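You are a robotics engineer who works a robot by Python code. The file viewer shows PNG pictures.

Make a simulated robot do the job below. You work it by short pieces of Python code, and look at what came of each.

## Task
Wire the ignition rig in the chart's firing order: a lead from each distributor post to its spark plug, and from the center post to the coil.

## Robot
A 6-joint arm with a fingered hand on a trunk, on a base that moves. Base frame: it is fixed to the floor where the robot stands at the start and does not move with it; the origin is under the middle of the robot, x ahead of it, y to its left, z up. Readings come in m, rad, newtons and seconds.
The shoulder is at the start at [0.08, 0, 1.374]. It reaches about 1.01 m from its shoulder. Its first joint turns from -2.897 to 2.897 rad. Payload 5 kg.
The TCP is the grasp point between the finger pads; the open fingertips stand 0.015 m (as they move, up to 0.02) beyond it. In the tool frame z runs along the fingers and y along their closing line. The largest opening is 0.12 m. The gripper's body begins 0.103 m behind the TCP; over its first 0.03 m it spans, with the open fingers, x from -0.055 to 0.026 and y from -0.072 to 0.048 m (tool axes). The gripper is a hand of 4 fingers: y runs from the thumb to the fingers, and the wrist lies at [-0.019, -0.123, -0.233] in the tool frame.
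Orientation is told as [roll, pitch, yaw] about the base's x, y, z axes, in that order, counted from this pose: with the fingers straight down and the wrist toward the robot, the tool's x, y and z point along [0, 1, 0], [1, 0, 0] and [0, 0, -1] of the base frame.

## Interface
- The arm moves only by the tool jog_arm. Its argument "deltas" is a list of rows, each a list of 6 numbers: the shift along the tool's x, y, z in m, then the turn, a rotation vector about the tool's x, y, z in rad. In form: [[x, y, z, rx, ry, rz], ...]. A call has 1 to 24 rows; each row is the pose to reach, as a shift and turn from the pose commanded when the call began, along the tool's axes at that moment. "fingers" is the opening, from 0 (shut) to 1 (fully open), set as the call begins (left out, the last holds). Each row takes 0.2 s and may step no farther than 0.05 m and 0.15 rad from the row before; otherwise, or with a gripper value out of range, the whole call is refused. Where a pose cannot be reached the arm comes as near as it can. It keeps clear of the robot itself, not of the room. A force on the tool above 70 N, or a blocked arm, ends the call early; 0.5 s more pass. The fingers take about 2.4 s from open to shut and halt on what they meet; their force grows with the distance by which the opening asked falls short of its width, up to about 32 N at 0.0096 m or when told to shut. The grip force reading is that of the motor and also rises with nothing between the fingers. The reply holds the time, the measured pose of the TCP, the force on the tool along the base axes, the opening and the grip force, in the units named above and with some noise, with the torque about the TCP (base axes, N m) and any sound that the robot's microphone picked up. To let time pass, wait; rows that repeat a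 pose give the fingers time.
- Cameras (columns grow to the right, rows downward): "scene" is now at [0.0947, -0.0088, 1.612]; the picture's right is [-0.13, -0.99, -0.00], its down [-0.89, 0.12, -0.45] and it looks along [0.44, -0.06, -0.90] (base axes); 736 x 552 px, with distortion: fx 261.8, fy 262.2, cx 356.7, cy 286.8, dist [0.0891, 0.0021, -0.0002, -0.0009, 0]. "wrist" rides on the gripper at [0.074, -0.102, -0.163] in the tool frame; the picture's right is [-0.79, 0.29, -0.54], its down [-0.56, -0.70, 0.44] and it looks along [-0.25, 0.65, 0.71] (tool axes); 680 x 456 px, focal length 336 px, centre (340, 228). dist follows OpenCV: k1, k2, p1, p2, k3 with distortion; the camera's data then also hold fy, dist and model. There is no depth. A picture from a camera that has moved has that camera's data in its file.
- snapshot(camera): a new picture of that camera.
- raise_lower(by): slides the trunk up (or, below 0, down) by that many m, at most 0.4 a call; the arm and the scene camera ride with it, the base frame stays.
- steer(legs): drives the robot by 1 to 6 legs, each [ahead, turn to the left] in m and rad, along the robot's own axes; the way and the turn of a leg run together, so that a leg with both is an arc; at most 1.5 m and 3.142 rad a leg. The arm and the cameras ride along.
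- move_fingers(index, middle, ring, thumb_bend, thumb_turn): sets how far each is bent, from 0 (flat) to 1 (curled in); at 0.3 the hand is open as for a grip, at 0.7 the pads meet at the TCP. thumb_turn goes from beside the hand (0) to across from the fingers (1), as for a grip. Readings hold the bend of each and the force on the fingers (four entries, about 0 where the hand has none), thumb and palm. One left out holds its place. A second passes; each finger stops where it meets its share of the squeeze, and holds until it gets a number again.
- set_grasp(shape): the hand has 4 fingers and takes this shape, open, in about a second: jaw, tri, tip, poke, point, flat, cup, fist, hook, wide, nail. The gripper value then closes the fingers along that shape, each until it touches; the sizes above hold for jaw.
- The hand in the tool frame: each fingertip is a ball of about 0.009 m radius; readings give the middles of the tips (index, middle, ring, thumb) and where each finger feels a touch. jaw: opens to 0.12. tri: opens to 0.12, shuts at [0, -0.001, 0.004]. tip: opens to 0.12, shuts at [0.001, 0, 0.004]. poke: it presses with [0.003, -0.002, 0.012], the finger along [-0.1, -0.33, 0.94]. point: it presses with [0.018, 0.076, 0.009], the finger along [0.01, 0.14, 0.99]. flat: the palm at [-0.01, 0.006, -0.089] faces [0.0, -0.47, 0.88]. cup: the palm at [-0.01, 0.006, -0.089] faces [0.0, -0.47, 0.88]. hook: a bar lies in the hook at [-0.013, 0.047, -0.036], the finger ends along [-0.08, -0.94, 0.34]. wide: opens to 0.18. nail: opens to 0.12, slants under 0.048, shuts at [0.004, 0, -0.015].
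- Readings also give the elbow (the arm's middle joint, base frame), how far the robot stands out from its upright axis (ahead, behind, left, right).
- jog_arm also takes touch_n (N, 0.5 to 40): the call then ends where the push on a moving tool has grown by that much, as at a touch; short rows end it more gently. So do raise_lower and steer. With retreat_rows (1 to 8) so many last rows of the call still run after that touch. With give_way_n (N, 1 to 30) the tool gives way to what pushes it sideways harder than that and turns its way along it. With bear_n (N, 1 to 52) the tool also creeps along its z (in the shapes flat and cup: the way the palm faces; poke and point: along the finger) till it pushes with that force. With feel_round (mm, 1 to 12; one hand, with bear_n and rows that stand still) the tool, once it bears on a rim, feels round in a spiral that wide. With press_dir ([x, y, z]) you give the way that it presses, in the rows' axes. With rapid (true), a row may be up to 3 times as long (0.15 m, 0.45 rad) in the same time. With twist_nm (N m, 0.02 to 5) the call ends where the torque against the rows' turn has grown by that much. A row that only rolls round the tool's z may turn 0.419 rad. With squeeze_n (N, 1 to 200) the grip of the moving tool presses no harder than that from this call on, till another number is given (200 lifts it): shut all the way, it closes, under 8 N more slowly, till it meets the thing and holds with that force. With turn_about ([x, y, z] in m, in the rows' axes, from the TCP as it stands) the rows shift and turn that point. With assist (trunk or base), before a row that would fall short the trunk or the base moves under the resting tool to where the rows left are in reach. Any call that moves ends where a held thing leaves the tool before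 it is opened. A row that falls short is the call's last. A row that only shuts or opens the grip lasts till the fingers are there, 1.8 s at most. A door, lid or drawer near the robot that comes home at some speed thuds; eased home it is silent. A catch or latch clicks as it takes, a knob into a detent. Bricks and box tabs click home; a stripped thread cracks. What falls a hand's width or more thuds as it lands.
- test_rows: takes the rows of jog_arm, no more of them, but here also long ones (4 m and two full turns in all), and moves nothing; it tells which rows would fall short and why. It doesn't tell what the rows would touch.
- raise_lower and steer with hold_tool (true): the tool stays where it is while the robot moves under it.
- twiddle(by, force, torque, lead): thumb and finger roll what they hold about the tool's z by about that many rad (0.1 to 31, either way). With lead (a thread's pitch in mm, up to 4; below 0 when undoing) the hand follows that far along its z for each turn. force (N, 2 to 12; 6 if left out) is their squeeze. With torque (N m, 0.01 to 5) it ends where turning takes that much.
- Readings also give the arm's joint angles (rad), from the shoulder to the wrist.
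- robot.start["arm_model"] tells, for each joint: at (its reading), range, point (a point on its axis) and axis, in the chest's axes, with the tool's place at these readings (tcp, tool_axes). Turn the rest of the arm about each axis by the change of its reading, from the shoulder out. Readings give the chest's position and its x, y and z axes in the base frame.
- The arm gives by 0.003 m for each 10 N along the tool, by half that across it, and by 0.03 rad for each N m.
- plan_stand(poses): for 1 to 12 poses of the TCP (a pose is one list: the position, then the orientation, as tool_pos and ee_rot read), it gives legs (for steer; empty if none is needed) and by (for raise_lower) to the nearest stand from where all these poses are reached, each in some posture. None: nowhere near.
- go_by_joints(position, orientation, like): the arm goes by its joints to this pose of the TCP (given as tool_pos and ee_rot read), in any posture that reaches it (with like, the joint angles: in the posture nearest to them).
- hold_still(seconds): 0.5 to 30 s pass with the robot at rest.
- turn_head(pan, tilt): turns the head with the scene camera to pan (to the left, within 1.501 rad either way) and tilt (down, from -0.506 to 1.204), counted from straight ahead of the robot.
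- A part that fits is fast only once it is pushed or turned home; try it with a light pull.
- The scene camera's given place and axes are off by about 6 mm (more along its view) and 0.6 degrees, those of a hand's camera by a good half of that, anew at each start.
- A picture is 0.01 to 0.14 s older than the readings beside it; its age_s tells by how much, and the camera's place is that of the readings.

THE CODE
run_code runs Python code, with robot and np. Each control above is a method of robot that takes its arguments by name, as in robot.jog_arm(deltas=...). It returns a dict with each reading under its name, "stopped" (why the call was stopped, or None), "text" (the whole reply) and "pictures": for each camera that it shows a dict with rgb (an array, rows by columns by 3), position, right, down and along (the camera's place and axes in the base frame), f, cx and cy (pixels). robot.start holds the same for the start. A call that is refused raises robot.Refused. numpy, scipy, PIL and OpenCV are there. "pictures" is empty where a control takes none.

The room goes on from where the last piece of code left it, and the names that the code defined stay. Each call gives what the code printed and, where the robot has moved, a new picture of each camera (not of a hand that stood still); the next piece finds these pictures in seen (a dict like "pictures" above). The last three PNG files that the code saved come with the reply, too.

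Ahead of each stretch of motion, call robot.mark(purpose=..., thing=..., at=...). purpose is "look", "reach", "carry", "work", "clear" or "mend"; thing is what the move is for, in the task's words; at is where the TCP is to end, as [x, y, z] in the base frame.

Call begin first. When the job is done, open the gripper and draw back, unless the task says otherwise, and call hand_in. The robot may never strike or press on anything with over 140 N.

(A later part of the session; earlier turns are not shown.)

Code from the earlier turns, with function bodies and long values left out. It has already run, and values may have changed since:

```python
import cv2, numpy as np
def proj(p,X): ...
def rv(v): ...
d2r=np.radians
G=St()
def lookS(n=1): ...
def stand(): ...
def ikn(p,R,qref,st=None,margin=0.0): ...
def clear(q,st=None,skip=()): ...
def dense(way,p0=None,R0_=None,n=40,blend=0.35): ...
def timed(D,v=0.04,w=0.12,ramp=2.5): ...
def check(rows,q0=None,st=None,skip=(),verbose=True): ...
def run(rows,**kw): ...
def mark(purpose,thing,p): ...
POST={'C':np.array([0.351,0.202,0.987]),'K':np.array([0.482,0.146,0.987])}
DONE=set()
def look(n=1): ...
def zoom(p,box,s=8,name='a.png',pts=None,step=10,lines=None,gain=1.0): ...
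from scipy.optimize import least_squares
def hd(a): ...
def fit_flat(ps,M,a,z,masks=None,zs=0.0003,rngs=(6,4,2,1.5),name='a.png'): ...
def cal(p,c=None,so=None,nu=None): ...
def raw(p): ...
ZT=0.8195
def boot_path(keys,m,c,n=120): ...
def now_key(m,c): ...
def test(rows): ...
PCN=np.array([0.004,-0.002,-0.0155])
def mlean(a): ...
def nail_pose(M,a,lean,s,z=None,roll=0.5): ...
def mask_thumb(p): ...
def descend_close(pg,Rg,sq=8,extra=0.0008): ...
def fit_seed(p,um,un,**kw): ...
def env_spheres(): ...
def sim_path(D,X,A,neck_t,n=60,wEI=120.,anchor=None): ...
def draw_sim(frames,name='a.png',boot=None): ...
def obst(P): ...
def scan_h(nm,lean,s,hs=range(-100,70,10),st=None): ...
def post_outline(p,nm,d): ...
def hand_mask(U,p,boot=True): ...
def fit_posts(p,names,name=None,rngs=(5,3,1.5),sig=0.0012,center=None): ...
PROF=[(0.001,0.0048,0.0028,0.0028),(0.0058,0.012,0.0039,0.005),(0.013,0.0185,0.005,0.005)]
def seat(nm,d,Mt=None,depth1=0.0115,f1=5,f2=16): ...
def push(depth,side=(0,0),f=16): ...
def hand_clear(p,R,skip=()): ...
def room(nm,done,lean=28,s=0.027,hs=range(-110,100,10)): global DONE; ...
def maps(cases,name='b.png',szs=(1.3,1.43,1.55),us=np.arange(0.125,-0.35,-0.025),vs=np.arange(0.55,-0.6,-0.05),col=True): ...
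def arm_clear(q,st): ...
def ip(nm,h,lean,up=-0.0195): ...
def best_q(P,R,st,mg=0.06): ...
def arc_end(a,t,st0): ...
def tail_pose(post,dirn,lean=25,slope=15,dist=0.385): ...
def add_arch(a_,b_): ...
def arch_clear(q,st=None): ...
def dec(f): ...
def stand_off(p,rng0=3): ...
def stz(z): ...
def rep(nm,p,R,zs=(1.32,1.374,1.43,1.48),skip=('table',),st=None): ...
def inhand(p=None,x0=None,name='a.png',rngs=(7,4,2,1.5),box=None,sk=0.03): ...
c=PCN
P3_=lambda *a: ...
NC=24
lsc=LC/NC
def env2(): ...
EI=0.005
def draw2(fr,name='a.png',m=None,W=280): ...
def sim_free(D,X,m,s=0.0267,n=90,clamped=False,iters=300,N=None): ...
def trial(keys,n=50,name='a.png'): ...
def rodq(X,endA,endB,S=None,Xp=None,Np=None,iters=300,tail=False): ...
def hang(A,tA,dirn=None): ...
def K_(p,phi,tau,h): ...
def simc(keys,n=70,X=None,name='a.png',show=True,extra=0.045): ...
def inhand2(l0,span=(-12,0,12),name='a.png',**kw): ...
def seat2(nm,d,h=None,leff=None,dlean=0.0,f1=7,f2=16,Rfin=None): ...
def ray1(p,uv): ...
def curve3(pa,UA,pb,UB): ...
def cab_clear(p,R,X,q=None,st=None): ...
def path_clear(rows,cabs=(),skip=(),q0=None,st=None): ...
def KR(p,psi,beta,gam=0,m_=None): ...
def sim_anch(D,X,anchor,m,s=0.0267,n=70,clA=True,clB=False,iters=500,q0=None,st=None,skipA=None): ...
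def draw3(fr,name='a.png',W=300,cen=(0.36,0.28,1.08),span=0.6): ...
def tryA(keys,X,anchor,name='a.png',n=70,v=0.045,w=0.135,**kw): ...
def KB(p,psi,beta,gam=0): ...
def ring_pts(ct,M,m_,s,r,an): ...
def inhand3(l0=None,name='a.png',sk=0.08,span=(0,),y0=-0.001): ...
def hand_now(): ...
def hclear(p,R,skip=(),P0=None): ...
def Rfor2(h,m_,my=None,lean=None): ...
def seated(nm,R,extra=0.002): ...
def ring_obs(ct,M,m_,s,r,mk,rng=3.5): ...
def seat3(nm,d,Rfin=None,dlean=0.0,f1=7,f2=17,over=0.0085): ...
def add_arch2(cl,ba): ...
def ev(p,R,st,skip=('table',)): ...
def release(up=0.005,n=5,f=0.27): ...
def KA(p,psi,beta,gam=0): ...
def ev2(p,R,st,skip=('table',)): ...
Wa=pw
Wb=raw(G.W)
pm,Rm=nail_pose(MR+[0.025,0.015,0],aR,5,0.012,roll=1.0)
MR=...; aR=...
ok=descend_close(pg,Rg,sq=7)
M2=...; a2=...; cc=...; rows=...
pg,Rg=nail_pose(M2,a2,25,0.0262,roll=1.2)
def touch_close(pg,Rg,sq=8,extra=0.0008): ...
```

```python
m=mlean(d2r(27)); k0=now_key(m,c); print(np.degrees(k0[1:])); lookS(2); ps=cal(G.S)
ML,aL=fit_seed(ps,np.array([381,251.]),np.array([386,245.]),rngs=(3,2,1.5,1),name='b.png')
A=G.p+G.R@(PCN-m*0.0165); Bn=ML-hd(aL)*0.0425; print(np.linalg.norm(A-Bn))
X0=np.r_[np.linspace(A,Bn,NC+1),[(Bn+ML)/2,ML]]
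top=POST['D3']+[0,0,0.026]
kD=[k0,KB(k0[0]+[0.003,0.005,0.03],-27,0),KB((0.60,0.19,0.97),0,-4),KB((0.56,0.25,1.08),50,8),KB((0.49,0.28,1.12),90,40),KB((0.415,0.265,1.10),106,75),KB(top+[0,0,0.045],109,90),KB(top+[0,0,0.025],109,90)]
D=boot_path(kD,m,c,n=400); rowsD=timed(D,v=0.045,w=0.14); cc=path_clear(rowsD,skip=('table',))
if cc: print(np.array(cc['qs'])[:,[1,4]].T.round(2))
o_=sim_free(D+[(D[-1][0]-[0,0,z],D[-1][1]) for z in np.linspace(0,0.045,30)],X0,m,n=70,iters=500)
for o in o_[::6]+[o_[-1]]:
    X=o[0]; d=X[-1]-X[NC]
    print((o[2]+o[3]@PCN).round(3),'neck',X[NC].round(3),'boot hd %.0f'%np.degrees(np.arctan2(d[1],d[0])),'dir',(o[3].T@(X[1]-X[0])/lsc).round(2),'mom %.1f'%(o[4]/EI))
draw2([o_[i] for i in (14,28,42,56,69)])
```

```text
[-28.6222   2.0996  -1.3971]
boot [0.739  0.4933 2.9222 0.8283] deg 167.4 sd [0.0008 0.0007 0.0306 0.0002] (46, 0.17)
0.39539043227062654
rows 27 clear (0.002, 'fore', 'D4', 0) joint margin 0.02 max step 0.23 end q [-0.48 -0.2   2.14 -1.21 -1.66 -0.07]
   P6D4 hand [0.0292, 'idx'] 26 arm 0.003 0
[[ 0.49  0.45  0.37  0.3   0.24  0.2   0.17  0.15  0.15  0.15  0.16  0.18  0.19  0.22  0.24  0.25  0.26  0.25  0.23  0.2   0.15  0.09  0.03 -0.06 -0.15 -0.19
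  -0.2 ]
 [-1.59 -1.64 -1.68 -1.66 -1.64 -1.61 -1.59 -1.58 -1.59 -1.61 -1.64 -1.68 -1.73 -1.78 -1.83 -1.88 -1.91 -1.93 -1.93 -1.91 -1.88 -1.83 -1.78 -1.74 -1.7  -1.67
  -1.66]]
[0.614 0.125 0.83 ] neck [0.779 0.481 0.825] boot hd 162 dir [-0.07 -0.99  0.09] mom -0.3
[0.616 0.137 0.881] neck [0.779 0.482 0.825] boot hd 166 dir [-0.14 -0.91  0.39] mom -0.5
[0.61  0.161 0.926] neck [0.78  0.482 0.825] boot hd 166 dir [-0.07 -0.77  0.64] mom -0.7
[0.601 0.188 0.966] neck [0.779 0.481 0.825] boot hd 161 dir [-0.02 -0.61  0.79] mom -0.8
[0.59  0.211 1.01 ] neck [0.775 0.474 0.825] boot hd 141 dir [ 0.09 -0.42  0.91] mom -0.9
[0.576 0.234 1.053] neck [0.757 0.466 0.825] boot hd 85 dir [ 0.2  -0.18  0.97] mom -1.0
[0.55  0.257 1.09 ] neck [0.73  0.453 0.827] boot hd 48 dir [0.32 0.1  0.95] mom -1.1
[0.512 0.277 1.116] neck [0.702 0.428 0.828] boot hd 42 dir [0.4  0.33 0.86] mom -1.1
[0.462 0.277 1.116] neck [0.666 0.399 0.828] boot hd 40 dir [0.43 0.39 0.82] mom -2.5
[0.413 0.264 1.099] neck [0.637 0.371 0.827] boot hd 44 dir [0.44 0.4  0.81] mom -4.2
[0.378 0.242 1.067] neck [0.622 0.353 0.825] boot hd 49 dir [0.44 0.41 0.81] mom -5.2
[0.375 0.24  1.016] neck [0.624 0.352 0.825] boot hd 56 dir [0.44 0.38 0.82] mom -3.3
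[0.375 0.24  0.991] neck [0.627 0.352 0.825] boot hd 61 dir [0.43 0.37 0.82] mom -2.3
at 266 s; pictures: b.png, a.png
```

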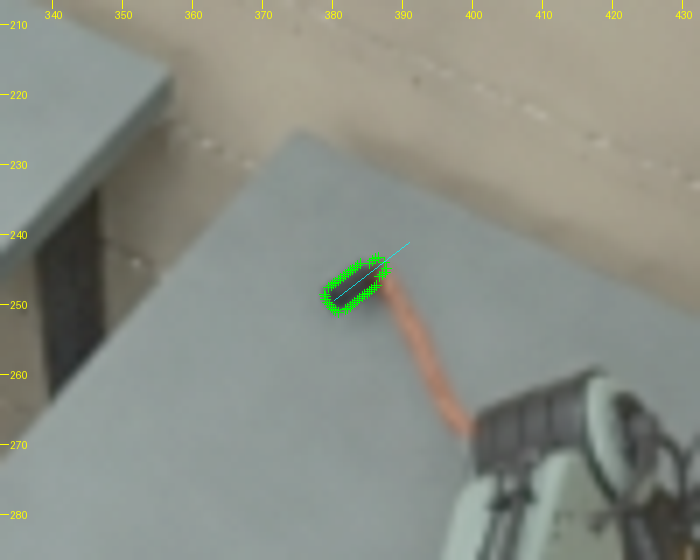

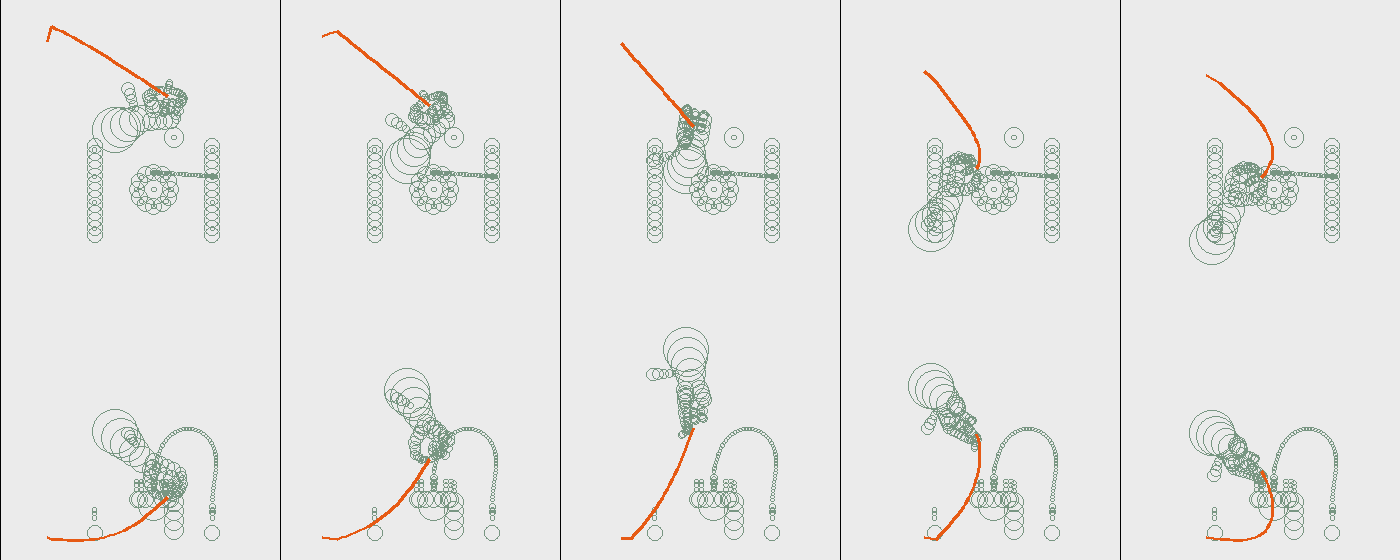

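```python
kD=[k0,KB(k0[0]+[0.003,0.005,0.03],-26,0),KB((0.595,0.19,0.97),3,-3),KB((0.555,0.25,1.07),48,12),KB((0.49,0.28,1.105),85,42),KB((0.415,0.265,1.09),102,75),KB(top+[0,0,0.045],107,89),KB(top+[0,0,0.028],107,90)]
D=boot_path(kD,m,c,n=400); rowsD=timed(D,v=0.048,w=0.146,ramp=2.2); cc=path_clear(rowsD,skip=('table',))
mark('carry','second lead',rowsD[-1][0])
if cc and len(rowsD)<=24 and test(rowsD):
    r=run(rowsD,fingers=0.0,squeeze_n=30)
    look(3); inhand3(27,span=(-8,0,8)); dP=fit_posts(raw(G.W),['D3','D2','D1','C','D5','D6','D7','D0'],'b.png')
    print('mouth-post',G.p+G.R@G.bM-POST['D3']-dP,G.R@G.bm,G.tips[[0,3]])
```

```text
rows 25 clear (0.002, 'fore', 'D4', 0) joint margin 0.05 max step 0.24 end q [-0.48 -0.17  2.13 -1.22 -1.69 -0.07]
   P6D4 hand [0.0295, 'idx'] 24 arm 0.003 0
at 266 s; pictures: none, as the robot has not moved
```

```python
def fit24(D,v=0.045,w=0.135,ramp=2.5):
    for k in np.linspace(1,1.1,6):
        for rp in (ramp,2.0,1.6):
            rows=timed(D,v=min(0.0495,v*k),w=min(0.149,w*k),ramp=rp)
            if len(rows)<=24: return rows
    return rows
rowsD=fit24(D); print(len(rowsD))
if len(rowsD)<=24 and test(rowsD):
    r=run(rowsD,fingers=0.0,squeeze_n=30)
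    look(3); inhand3(27,span=(-8,0,8)); dP=fit_posts(raw(G.W),['D3','D2','D1','C','D5','D6','D7','D0'],'b.png')
    print('mouth-post',G.p+G.R@G.bM-POST['D3']-dP,G.R@G.bm,G.tips[[0,3]])
```

```text
24
every row is in reach
t 271.7 p [0.382  0.2256 1.0336] F [ 0.6  0.1 -0.3] w 0.0091 grip 13.5 stop None {'touch': [[0.0047, 0.007, -0.0149], None, None, [0.0026, -0.0101, -0.0169]]}
in hand: lean 19.6 m_y -7.8 s 0.0270 off -0.0004 y 0.0003 r 0.0088 rings 0.0194 0.0330 sd [0.8 0.5] n 30 [12, 0] rms 0.50 M [ 0.0289 -0.0074 -0.0078]
posts shift [1.1 3.  1.1] sd [0.2 0.3 0.2] n 161 med res 0.53
mouth-post [-0.0052 -0.      0.0271] [-0.1621  0.0835 -0.9832] [[ 0.005   0.0116 -0.0148]
 [ 0.002  -0.0177 -0.0181]]
at 272 s; pictures: scene, wrist, a.png, b.png
```

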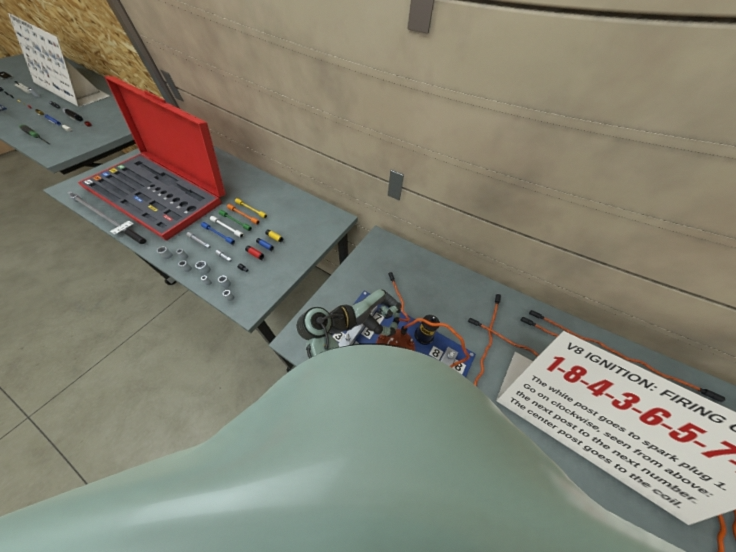

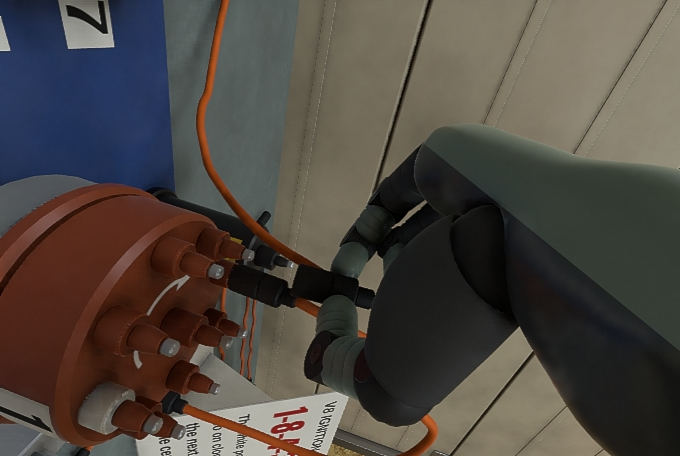

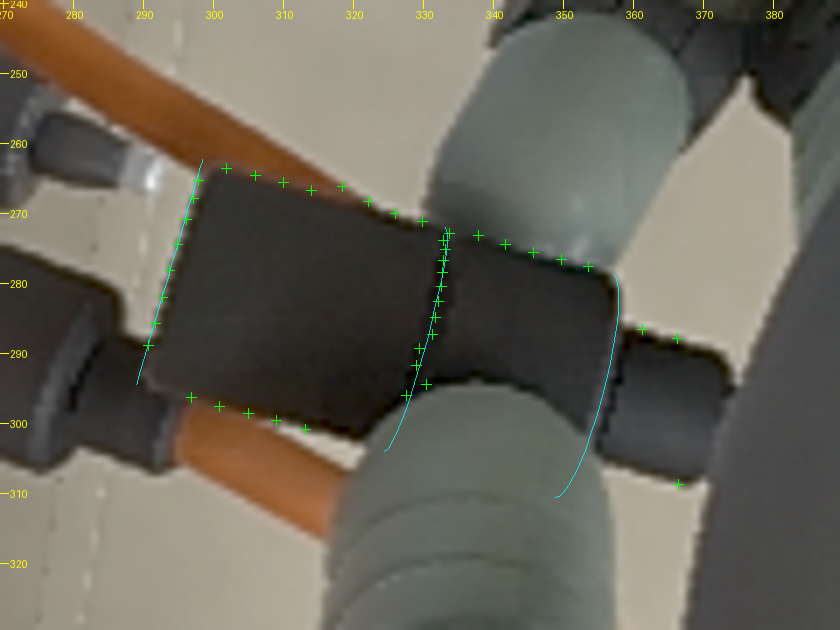

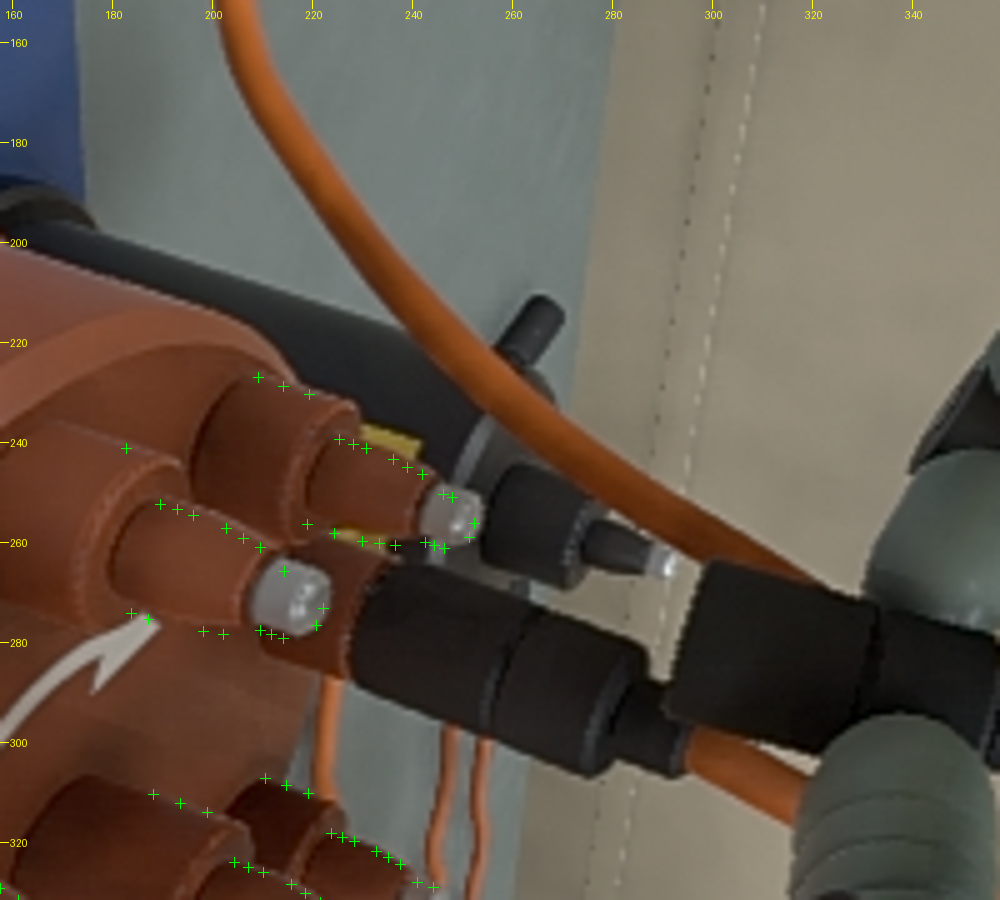

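```python
def tip_fit(p,nms,main,d0=np.zeros(3),name=None,rad=7):
    rgb=p['rgb'].astype(float); obs={}
    gray=(rgb[...,2]/(rgb[...,0]+1))
    for k in nms:
        c_=POST[k]+d0-[0,0,0.002]; u=proj(p,c_)[0]; dist=np.linalg.norm(c_-p['position']); rp=0.0036*336/dist
        if not(12<u[0]<668 and 12<u[1]<444) or not hand_mask(u[None],p)[0]: continue
        best=None
        for it in range(4):
            yy,xx=np.mgrid[int(u[1])-14:int(u[1])+15,int(u[0])-14:int(u[0])+15]
            w=np.clip((gray[yy,xx]-0.86)/0.08,0,1)*(rgb[yy,xx].sum(-1)>200)*(np.hypot(xx-u[0],yy-u[1])<rp*1.5)
            if w.sum()<3: break
            u=np.array([(w*xx).sum(),(w*yy).sum()])/w.sum(); best=(u,w.sum()/(np.pi*rp*rp))
        if best and 0.55<best[1]<1.35: obs[k]=best[0]
    ks=list(obs); W_=np.array([1/0.3 if k==main else 1/0.7 for k in ks])[:,None]
    f=lambda d: np.r_[((proj(p,np.array([POST[k] for k in ks])+d-[0,0,0.002])-np.array([obs[k] for k in ks]))*W_).ravel(),(d-d0)/0.002]
    s=least_squares(f,d0,loss='soft_l1',x_scale=0.001)
    print('tips',ks,'shift',(s.x*1000).round(1),'res',(s.fun[:-3].reshape(-1,2)/W_).round(1).tolist())
    if name:
        u=proj(p,POST[main])[0]; zoom(p,(u[0]-130,u[1]-50,u[0]+70,u[1]+180),4.5,name,pts=list(obs.values()),step=20,gain=1.3)
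    return s.x
look(3); inhand3(name=None)
dT=tip_fit(raw(G.W),['D3','D2','D1','C','D5','D6','D7','D0'],'D3',np.array([0,0.002,0]),'a.png')
print(fit_posts(raw(G.W),['D3','D2'],'b.png',rngs=(6,3,1.5),sig=0.003))
print('mouth-post',G.p+G.R@G.bM-POST['D3']-dT)
for h in (-70,-73):
    for my,ln in ((-3,24),(0,27)):
        Rf=Rfor2(h,G.bm,my,ln); pp=seated('D3',Rf,0.004); print(h,my,ln,hclear(*pp,skip=('D3',)),ikn(*pp,G.q,margin=-0.1)[1].round(3))
```

```text
in hand: lean 16.9 m_y -9.4 s 0.0267 off -0.0005 y 0.0003 r 0.0087 rings 0.0185 0.0330 sd [2.1 1.3] n 29 [13, 0] rms 0.59 M [ 0.0288 -0.0081 -0.0093]
tips ['D2', 'D1', 'D5', 'D6', 'D0'] shift [-4.5 10.   4.4] res [[0.3, 1.0], [0.3, 3.6], [2.5, -4.5], [-3.4, -0.6], [-0.7, -0.7]]
posts shift [0.4 2.6 0.7] sd [1.5 1.4 0.8] n 26 med res 1.03
[0.0004 0.0026 0.0007]
mouth-post [-0.0006 -0.006   0.0245]
-70 -3 24 [(0.002, 'thumb', 'D2'), (0.0086, 'thumb', 'D1')] -0.221
-70 0 27 [(0.0039, 'thumb', 'D2'), (0.0105, 'thumb', 'D1')] -0.228
-73 -3 24 [(0.0006, 'thumb', 'D2'), (0.0099, 'thumb', 'D1')] -0.192
-73 0 27 [(0.0026, 'thumb', 'D2'), (0.0116, 'thumb', 'D1')] -0.2
at 272 s; pictures: a.png, b.png
```

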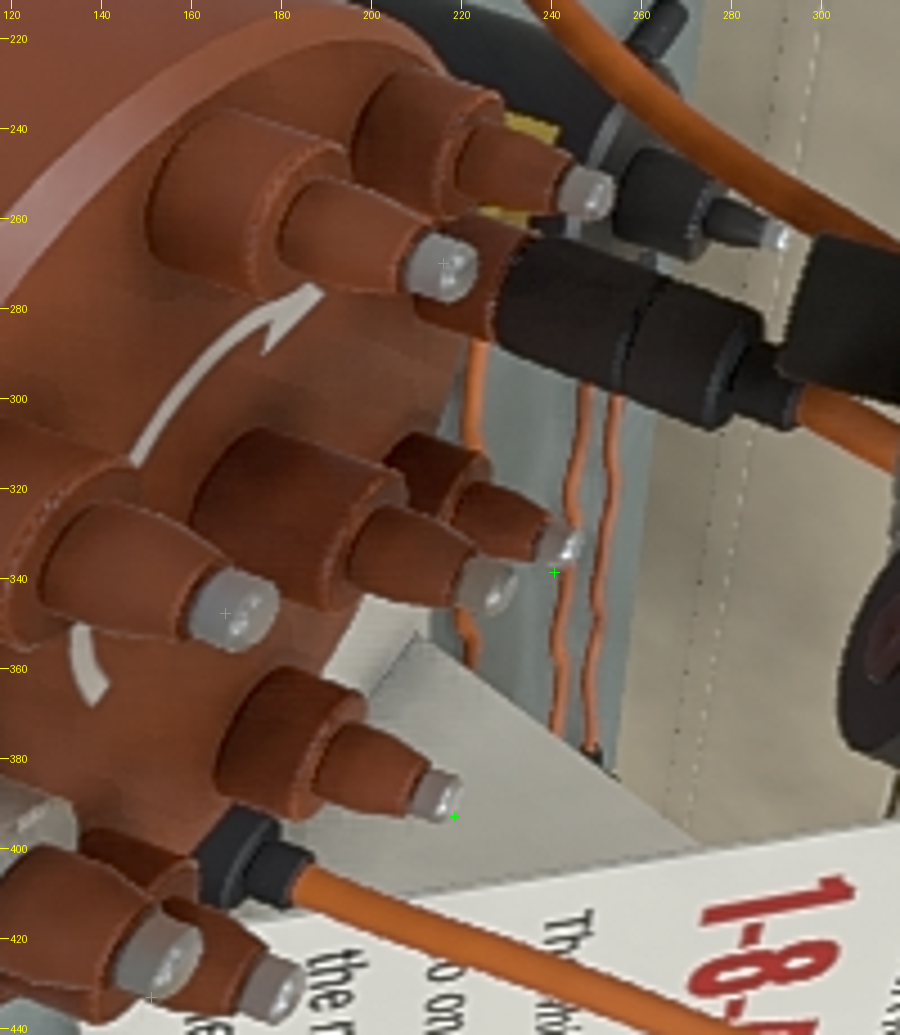

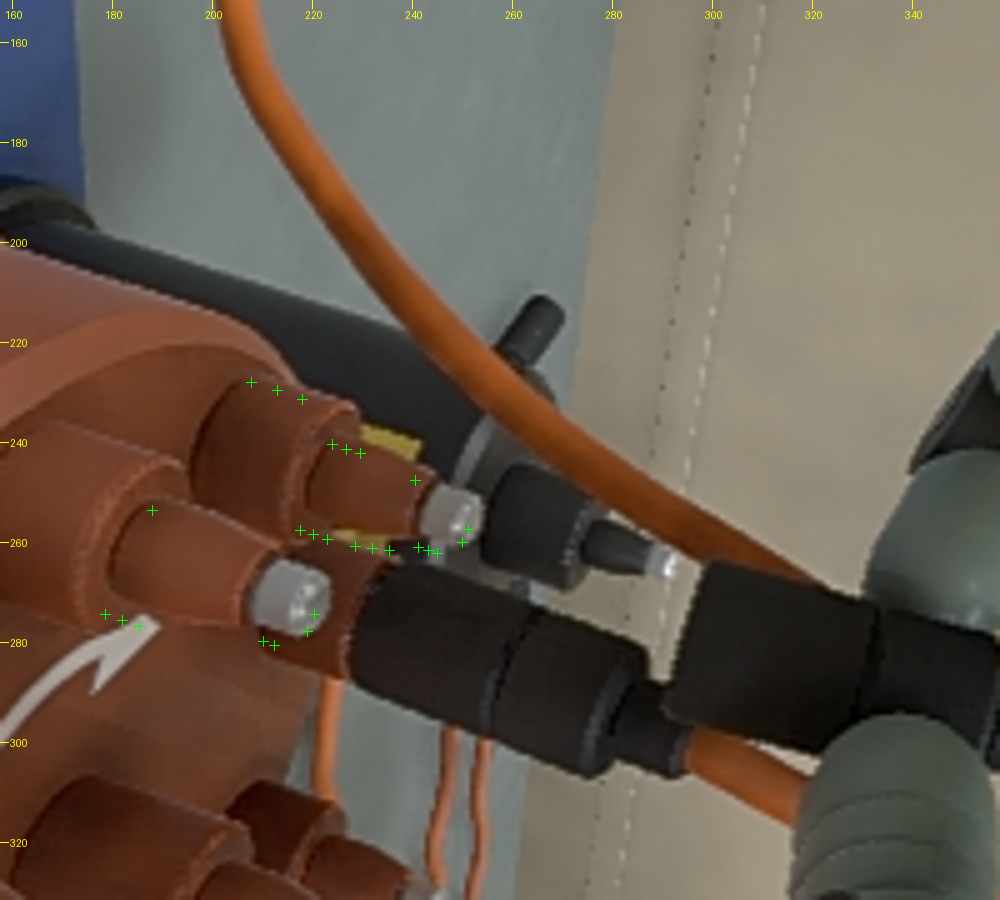

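```python
def pose_fit(p,obs,main,rs=0.008,ts=0.003):
    ks=list(obs); X=np.array([POST[k]-[0,0,0.002] for k in ks]); U=np.array([obs[k] for k in ks],float); o=POST[main]
    w=np.array([1/0.4 if k==main else (1/1.2 if k=='K' else 1/0.6) for k in ks])[:,None]
    cw=p['position']
    def f(x):
        Y=(X-o)@rv(x[3:]).T+o+x[:3]
        return np.r_[((proj(p,Y)-U)*w).ravel(),x[:3]/ts,x[3:]/rs]
    s=least_squares(f,np.zeros(6),x_scale=[1e-3]*3+[5e-3]*3); sd=np.sqrt(np.diag(np.linalg.inv(s.jac.T@s.jac)))
    print('shift',(s.x[:3]*1000).round(1),'sd',(sd[:3]*1000).round(1),'rot',np.degrees(s.x[3:]).round(2),'res',(s.fun[:-6].reshape(-1,2)/w).round(1).tolist()); return s.x[:3]
obs=dict(D3=(247.8,254.4),D2=(215.3,271.1),D1=(169.6,346.9),C=(225.6,341.8),D5=(242.0,331.6),D6=(214.2,388.4),D0=(152.7,424.2),D7=(178.0,431.3),K=(289.8,263.8))
dP=pose_fit(raw(G.W),obs,'D3')
G.ih=np.array([d2r(20),0,0.027,0,0]); inhand3(20,name='a.png')
print('mouth-post',G.p+G.R@G.bM-POST['D3']-dP); print(dec(post_outline),PROF)
```

```text
shift [0.3 4.9 1.2] sd [0.3 0.4 0.2] rot [ 0.08 -0.09 -0.05] res [[-0.2, 0.1], [0.2, -0.1], [-0.2, 0.0], [0.8, 0.0], [-0.3, 0.7], [0.1, -0.3], [-0.1, -0.2], [-0.0, -0.0], [-0.1, -1.0]]
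in hand: lean 17.8 m_y -8.6 s 0.0268 off -0.0005 y 0.0003 r 0.0087 rings 0.0187 0.0330 sd [2.1 1.2] n 29 [13, 0] rms 0.60 M [ 0.0288 -0.0078 -0.0088]
mouth-post [-0.005  -0.0012  0.0273]
(p,nm,d) T=(POST[nm]+d); U=[]; Nn=[]; if FALSE (nm[0]=='P') goto 66; goto 68; L66:; L68:; prof=((0.0205, 0.031, 0.0068, 0.0068)+[(0.0205, 0.031, 0.0088, 0.0088)]); C=p['position']; w=((C-T)*(1, 1, 0)); e1=(w/np.linalg.norm(w)); e2=np.cross(UP,e1); P=[]; Tn=[]; In=[]; L238:; s0=next(prof)#0; s1=#1; r0=#2; r1=#3; L256:; k=next((0.2, 0.5, 0.8)); L266:; sg=next((1, -1)); c=(T-(UP*(s0+((s1-s0)*k)))); P.append((c+((sg*e2)*(r0+((r1-r0)*k))))); Tn.append(UP); In.append(c); goto 266; L462:; goto 256; L470:; goto 238; L478:; el=(abs((C[2]-T[2]))/np.linalg.norm((C-T))); L594:; k=next((-0.0008, 0.0008)); P.append(((T+(e2*k))-((np.sign((C[2]-T[2]))*e1)*0.0015))); Tn.append(e2); In.append((T-(UP*0.004))); goto 594; L810:; P=np.array(P); u=proj(p,np.r_[[P,(P+(np.array(Tn)*0.0001)),In]]).reshape(3,-1,2); t=(u[1]-u[0]); n=np.stack([t[[:,1]],-t[[:,0]]],1); n=(n/=np.linalg.norm(n,axis=1)[[:,None]]); n=(n*=np.sign(((u[0]-u[2])*n).sum(1))[[:,None]]); return [u[0],n,P] [(0.001, 0.0048, 0.0028, 0.0028), (0.0058, 0.012, 0.0039, 0.005), (0.013, 0.0185, 0.005, 0.005)]
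at 272 s; pictures: a.png
```

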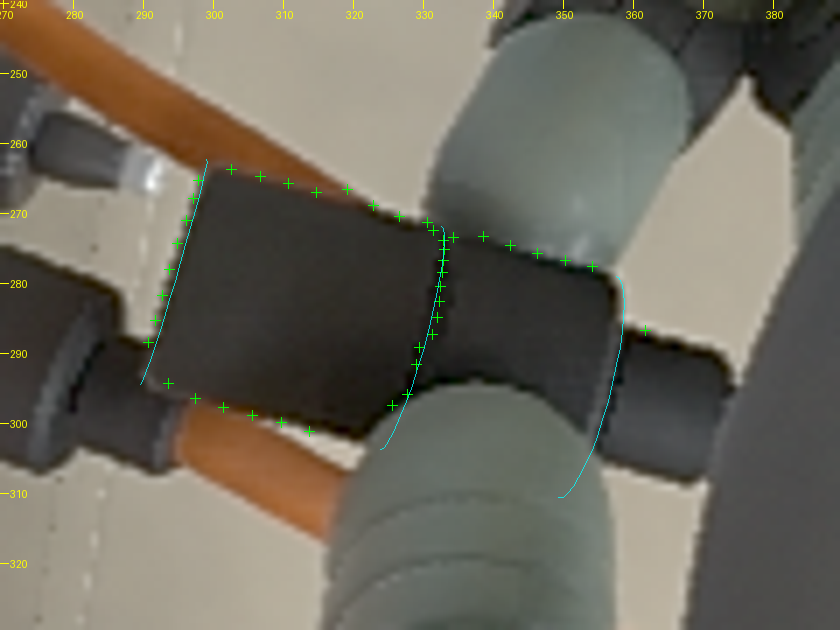

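```python
l_,y_=d2r(20),d2r(-7); pc_=G.bM-G.bm*G.ih[2]
G.bm=np.array([np.cos(l_)*np.cos(y_),np.sin(y_),np.sin(l_)*np.cos(y_)]); G.bM=pc_+G.bm*G.ih[2]
Rf=Rfor2(-72,G.bm,-1.5,26)
print(test([seated('D3',Rf,0.005)]))
ok=seat3('D3',dP,Rfin=Rf); print(ok)
look(1); zoom(G.W,(220,200,420,380),5,'a.png',gain=1.4)
```

```text
every row is in reach
True
mouth-post [-0.004  -0.0019  0.0271] tilt 8.1 turn 1.6
t 274.9 p [0.3826 0.2312 0.9953] F [3.8 0.6 5.1] w 0.0081 grip 25.5 stop None {'touch': [[0.0063, 0.0067, -0.015], None, None, [0.0024, -0.0088, -0.0161]]}
pinch rel [-0.0015  0.0009 -0.0135] F [3.8 0.6 5.1]
t 277.3 p [0.3831 0.2304 0.9883] F [0.9 0.8 4.8] w 0.0076 grip 29.9 stop stopped in row 8: the force on the tool changed by as much as was asked; the commanded pose now lies on the row's line, as far along as the tool got {'touch': [[0.0051, 0.0078, -0.0141], None, None, [0.0034, -0.0083, -0.0162]], 'heard': 'snap'}
pinch rel [-0.0011  0.     -0.0205] snap [30.6, 0.1, 0.1, 0.0, 29.5, 0.0]
True
at 277 s; pictures: scene, wrist, a.png
```

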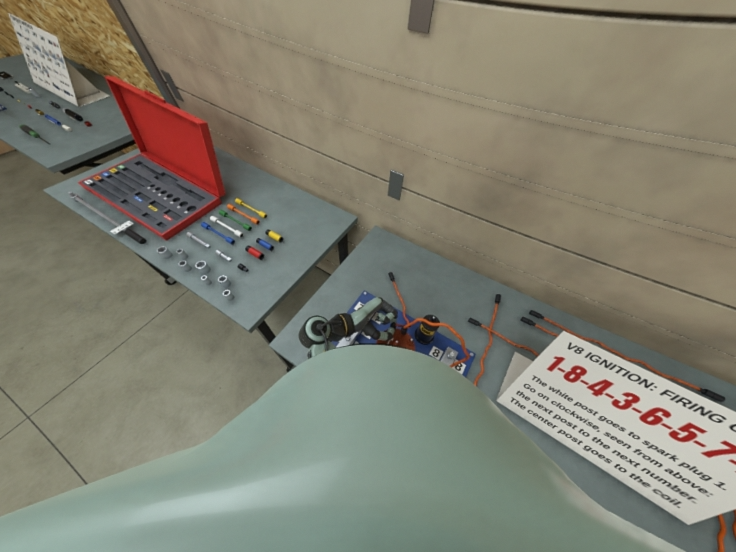

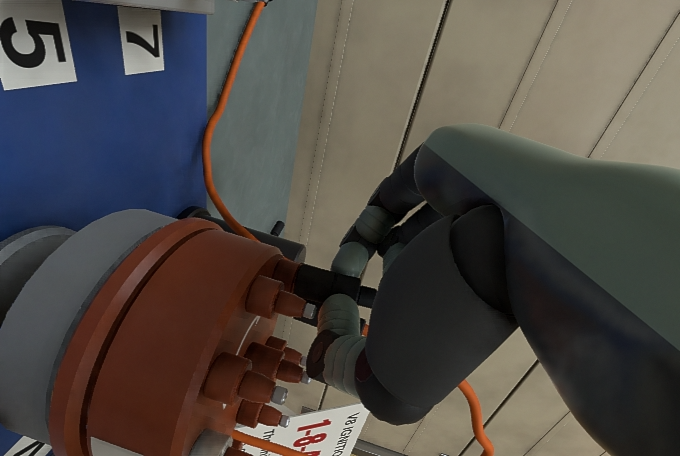

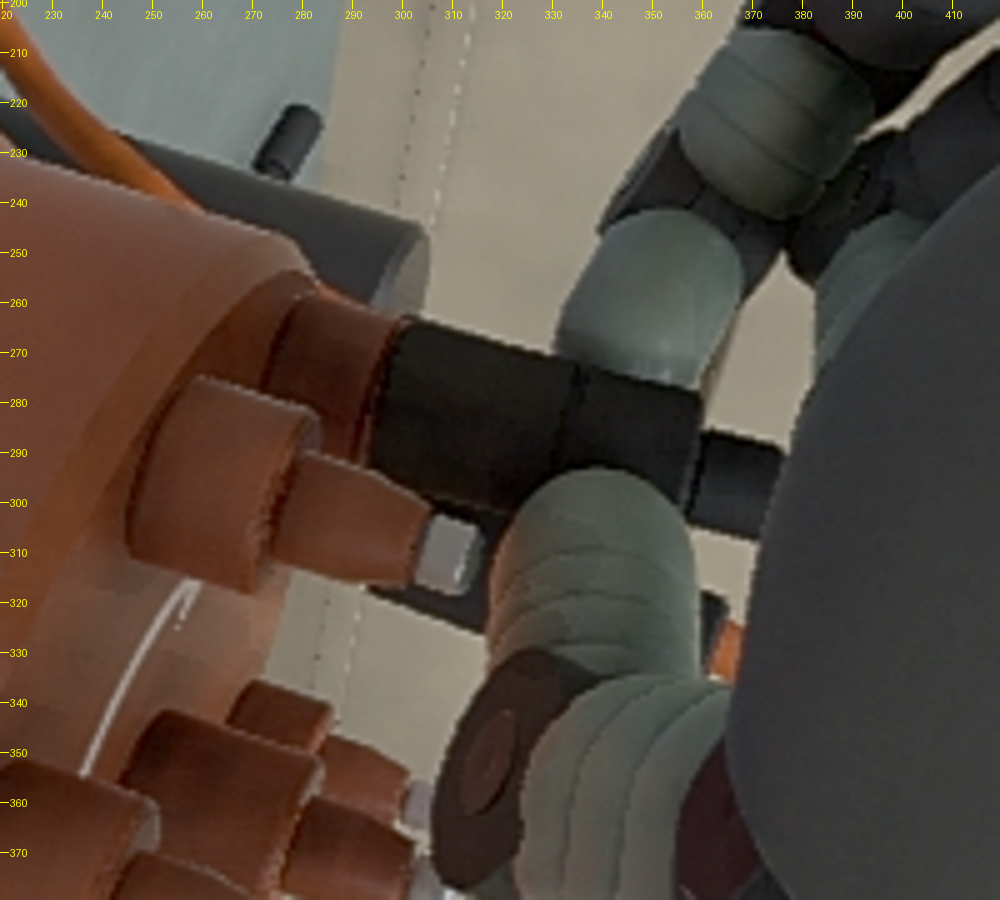

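```python
DONE.add('D3'); look(1); p0,R0_=G.p.copy(),G.R.copy()
mark('clear','lead on post D3',p0+hd(d2r(108))*0.05+[0,0,0.035])
r=release(up=0.004,n=4)
rows=timed(dense([(G.p+hd(d2r(108))*0.012+[0,0,0.012],R0_),(G.p+hd(d2r(105))*0.055+[0,0,0.04],R0_)]),v=0.02,ramp=1.5)
cc=path_clear(rows,skip=('D3',))
if cc and r['gripper_width']>0.018:
    r=run(rows); look(1); lookS(3); ps=cal(G.S); zoom(G.S,(340,250,460,350),8,'a.png')
```

```text
t 278.6 p [0.3829 0.2304 0.9916] F [-0.1  0.6 -0.3] w 0.037 grip 0.0 stop None {}
rows 5 clear (0.009, 'thumb', 'D2', 0) joint margin 0.09 max step 0.04 end q [-0.61 -0.08  2.02 -1.28 -1.78  0.  ]
   P6D4 hand [0.0322, 'idx'] 0 arm 0.211 0
t 280.0 p [0.3658 0.2828 1.0303] F [-0.4  0.2 -0.6] w 0.0339 grip 0.1 stop None {}
at 280 s; pictures: scene, wrist, a.png
```

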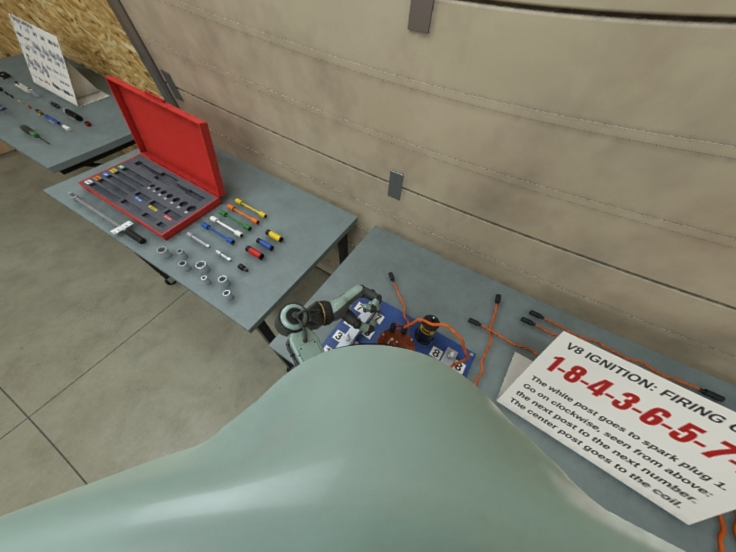

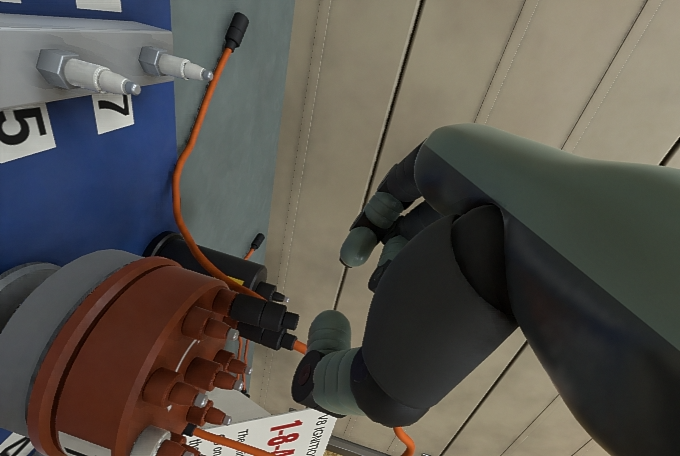

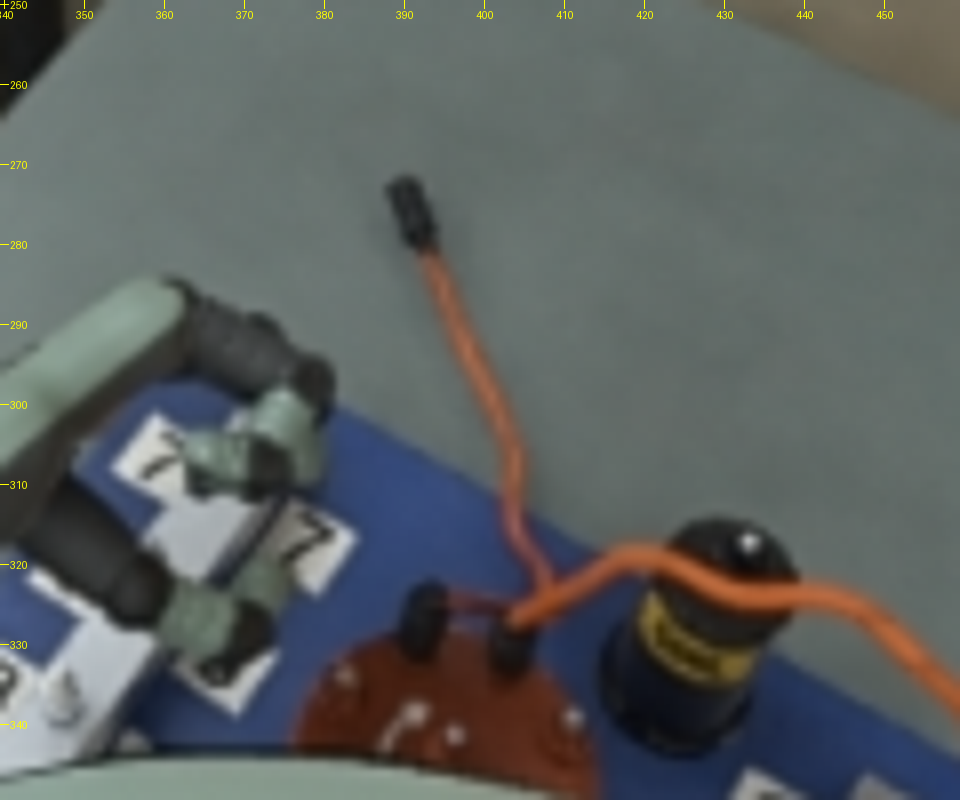

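```python
ML,aL=fit_seed(ps,np.array([389.5,272.]),np.array([393,280.5]),rngs=(2,1.5,1),name=None)
pg,Rg=nail_pose(ML,aL,26,0.0265,roll=1.2); print(ev2(pg,Rg,stand()))
m=mlean(d2r(26))
way=[KR((0.47,0.37,1.04),90,55),KR((0.59,0.385,0.98),62,15),(pg+[0,0,0.09],Rg),(pg+[0,0,0.05],Rg)]
rows=timed(dense(way),v=0.042,w=0.13); cc=path_clear(rows)
mark('reach','free end of second lead',pg)
if cc and cc['clear'][0]>0.005 and test(rows):
    r=run(rows); look(2); ML,aL=fit_flat([raw(G.W)],ML,aL,0.8286,[mask_thumb(G.W)],zs=0.0004)
```

```text
boot [0.6528 0.3937 0.8377 0.8283] deg 48.0 sd [0.0007 0.0006 0.0285 0.0002] (46, 0.21)
q2 0.30 q3 1.15 q6 -0.91 q7 1.62 c (0.005, 'fore', 'D3') ar [0.06]
rows 18 clear (0.02, 'fore', 'D3', 17) joint margin 0.19 max step 0.15 end q [ 0.    0.27  1.33 -0.53 -1.05  1.52]
   P6D4 hand [0.0859, 'thumb'] 0 arm 0.066 17
every row is in reach
t 283.8 p [0.6384 0.3767 0.8632] F [ 0.2 -0.2 -0.1] w 0.0339 grip 0.0 stop None {}
boot [0.6543 0.3946 0.8631 0.8289] deg 49.5 sd [0.0003 0.0002 0.0201 0.0006] (23, 0.37)
at 284 s; pictures: scene, wrist, a.png
```

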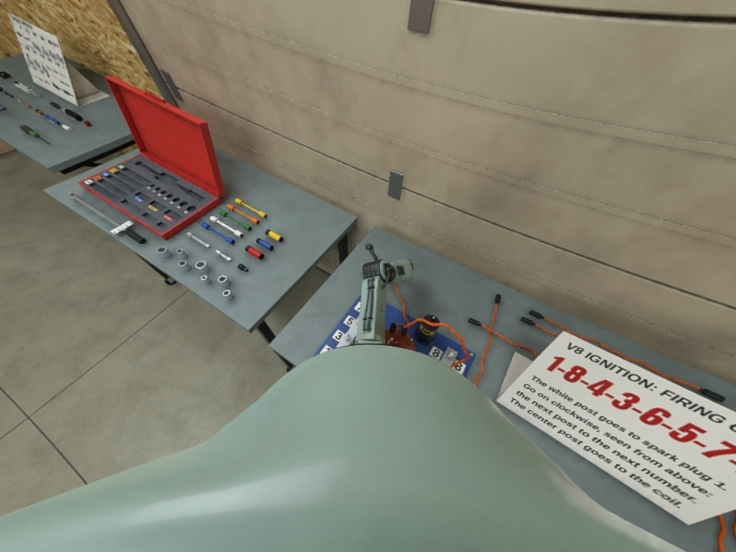

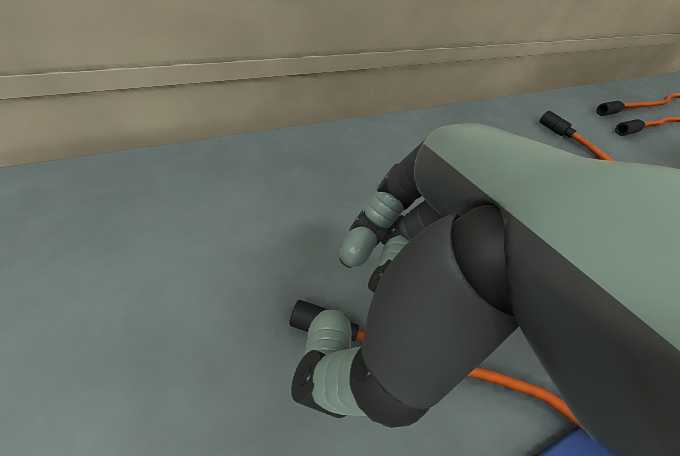

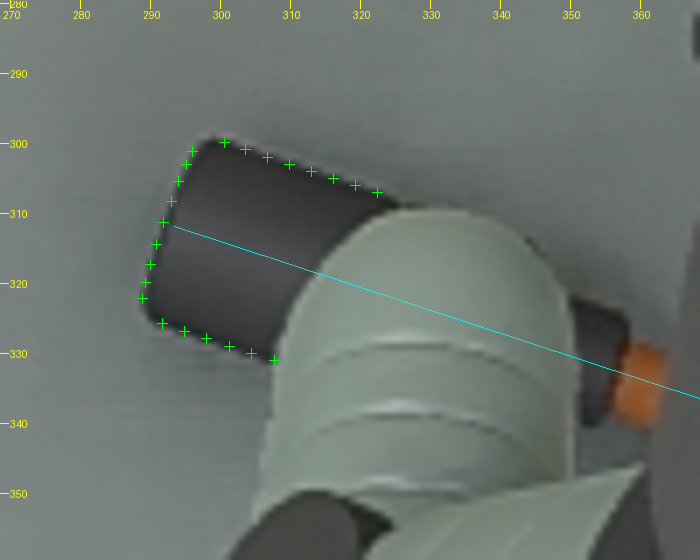

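```python
pg,Rg=nail_pose(ML,aL,24,0.0265,roll=1.2)
ok=descend_close(pg,Rg,sq=8)
look(2); G.ih=np.array([d2r(24),0,0.0265,0,0]); inhand3(24,name=None)
if ok and G.r['grasp_force']>2:
    m=mlean(d2r(24)); k0=now_key(m,c)
    keys=[k0,KB(k0[0]+[0,0,0.025],50,0),KB((0.635,0.40,0.95),50,8)]
    rows=timed(boot_path(keys,m,c),v=0.03,w=0.1,ramp=2)
    mark('carry','second lead',ip('P3',-68,24,0.03)[0])
    r=run(rows,fingers=0.0,squeeze_n=30); look(2); inhand3(name='a.png'); lookS(2); zoom(G.S,(340,220,460,350),8,'b.png')
```

```text
t 287.4 p [0.6399 0.3754 0.8149] F [0.4 0.8 2.5] w 0.0321 grip 0.0 stop stopped in row 15: the force on the tool changed by as much as was asked; the commanded pose now lies on the row's line, as far along as the tool got {'touch': [[-0.0021, 0.0188, -0.0063], None, None, None]}
tips over table [0.01   0.0127] [1.8, 0.1, 0.0, 0.0, 0.1, 0.1]
t 289.3 p [0.6388 0.377  0.8144] F [-0.2 -0.1  0.9] w 0.0123 grip 3.8 stop None {'touch': [[0.0035, 0.0065, -0.0139], None, None, [0.0026, -0.0095, -0.0172]]}
ff [3.5, 0.0, 0.1, 0.0, 3.3, 0.0] tips over table [0.0107 0.012 ]
in hand: lean 24.5 m_y 0.5 s 0.0262 off -0.0008 y -0.0000 r 0.0089 rings 0.0200 0.0330 sd [2.1 1.3] n 31 [14, 0] rms 0.50 M [ 0.0286 -0.0036 -0.0059]
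t 291.1 p [0.6359 0.402  0.9346] F [ 1.1 -0.3 -0.4] w 0.0096 grip 13.4 stop None {'touch': [[0.0057, 0.0064, -0.0146], None, None, [0.0042, -0.0104, -0.0169]]}
in hand: lean 13.5 m_y -7.4 s 0.0275 off -0.0008 y 0.0001 r 0.0089 rings 0.0194 0.0330 sd [1.7 1. ] n 33 [11, 0] rms 0.19 M [ 0.031  -0.0073 -0.0104]
at 292 s; pictures: scene, wrist, a.png, b.png
```

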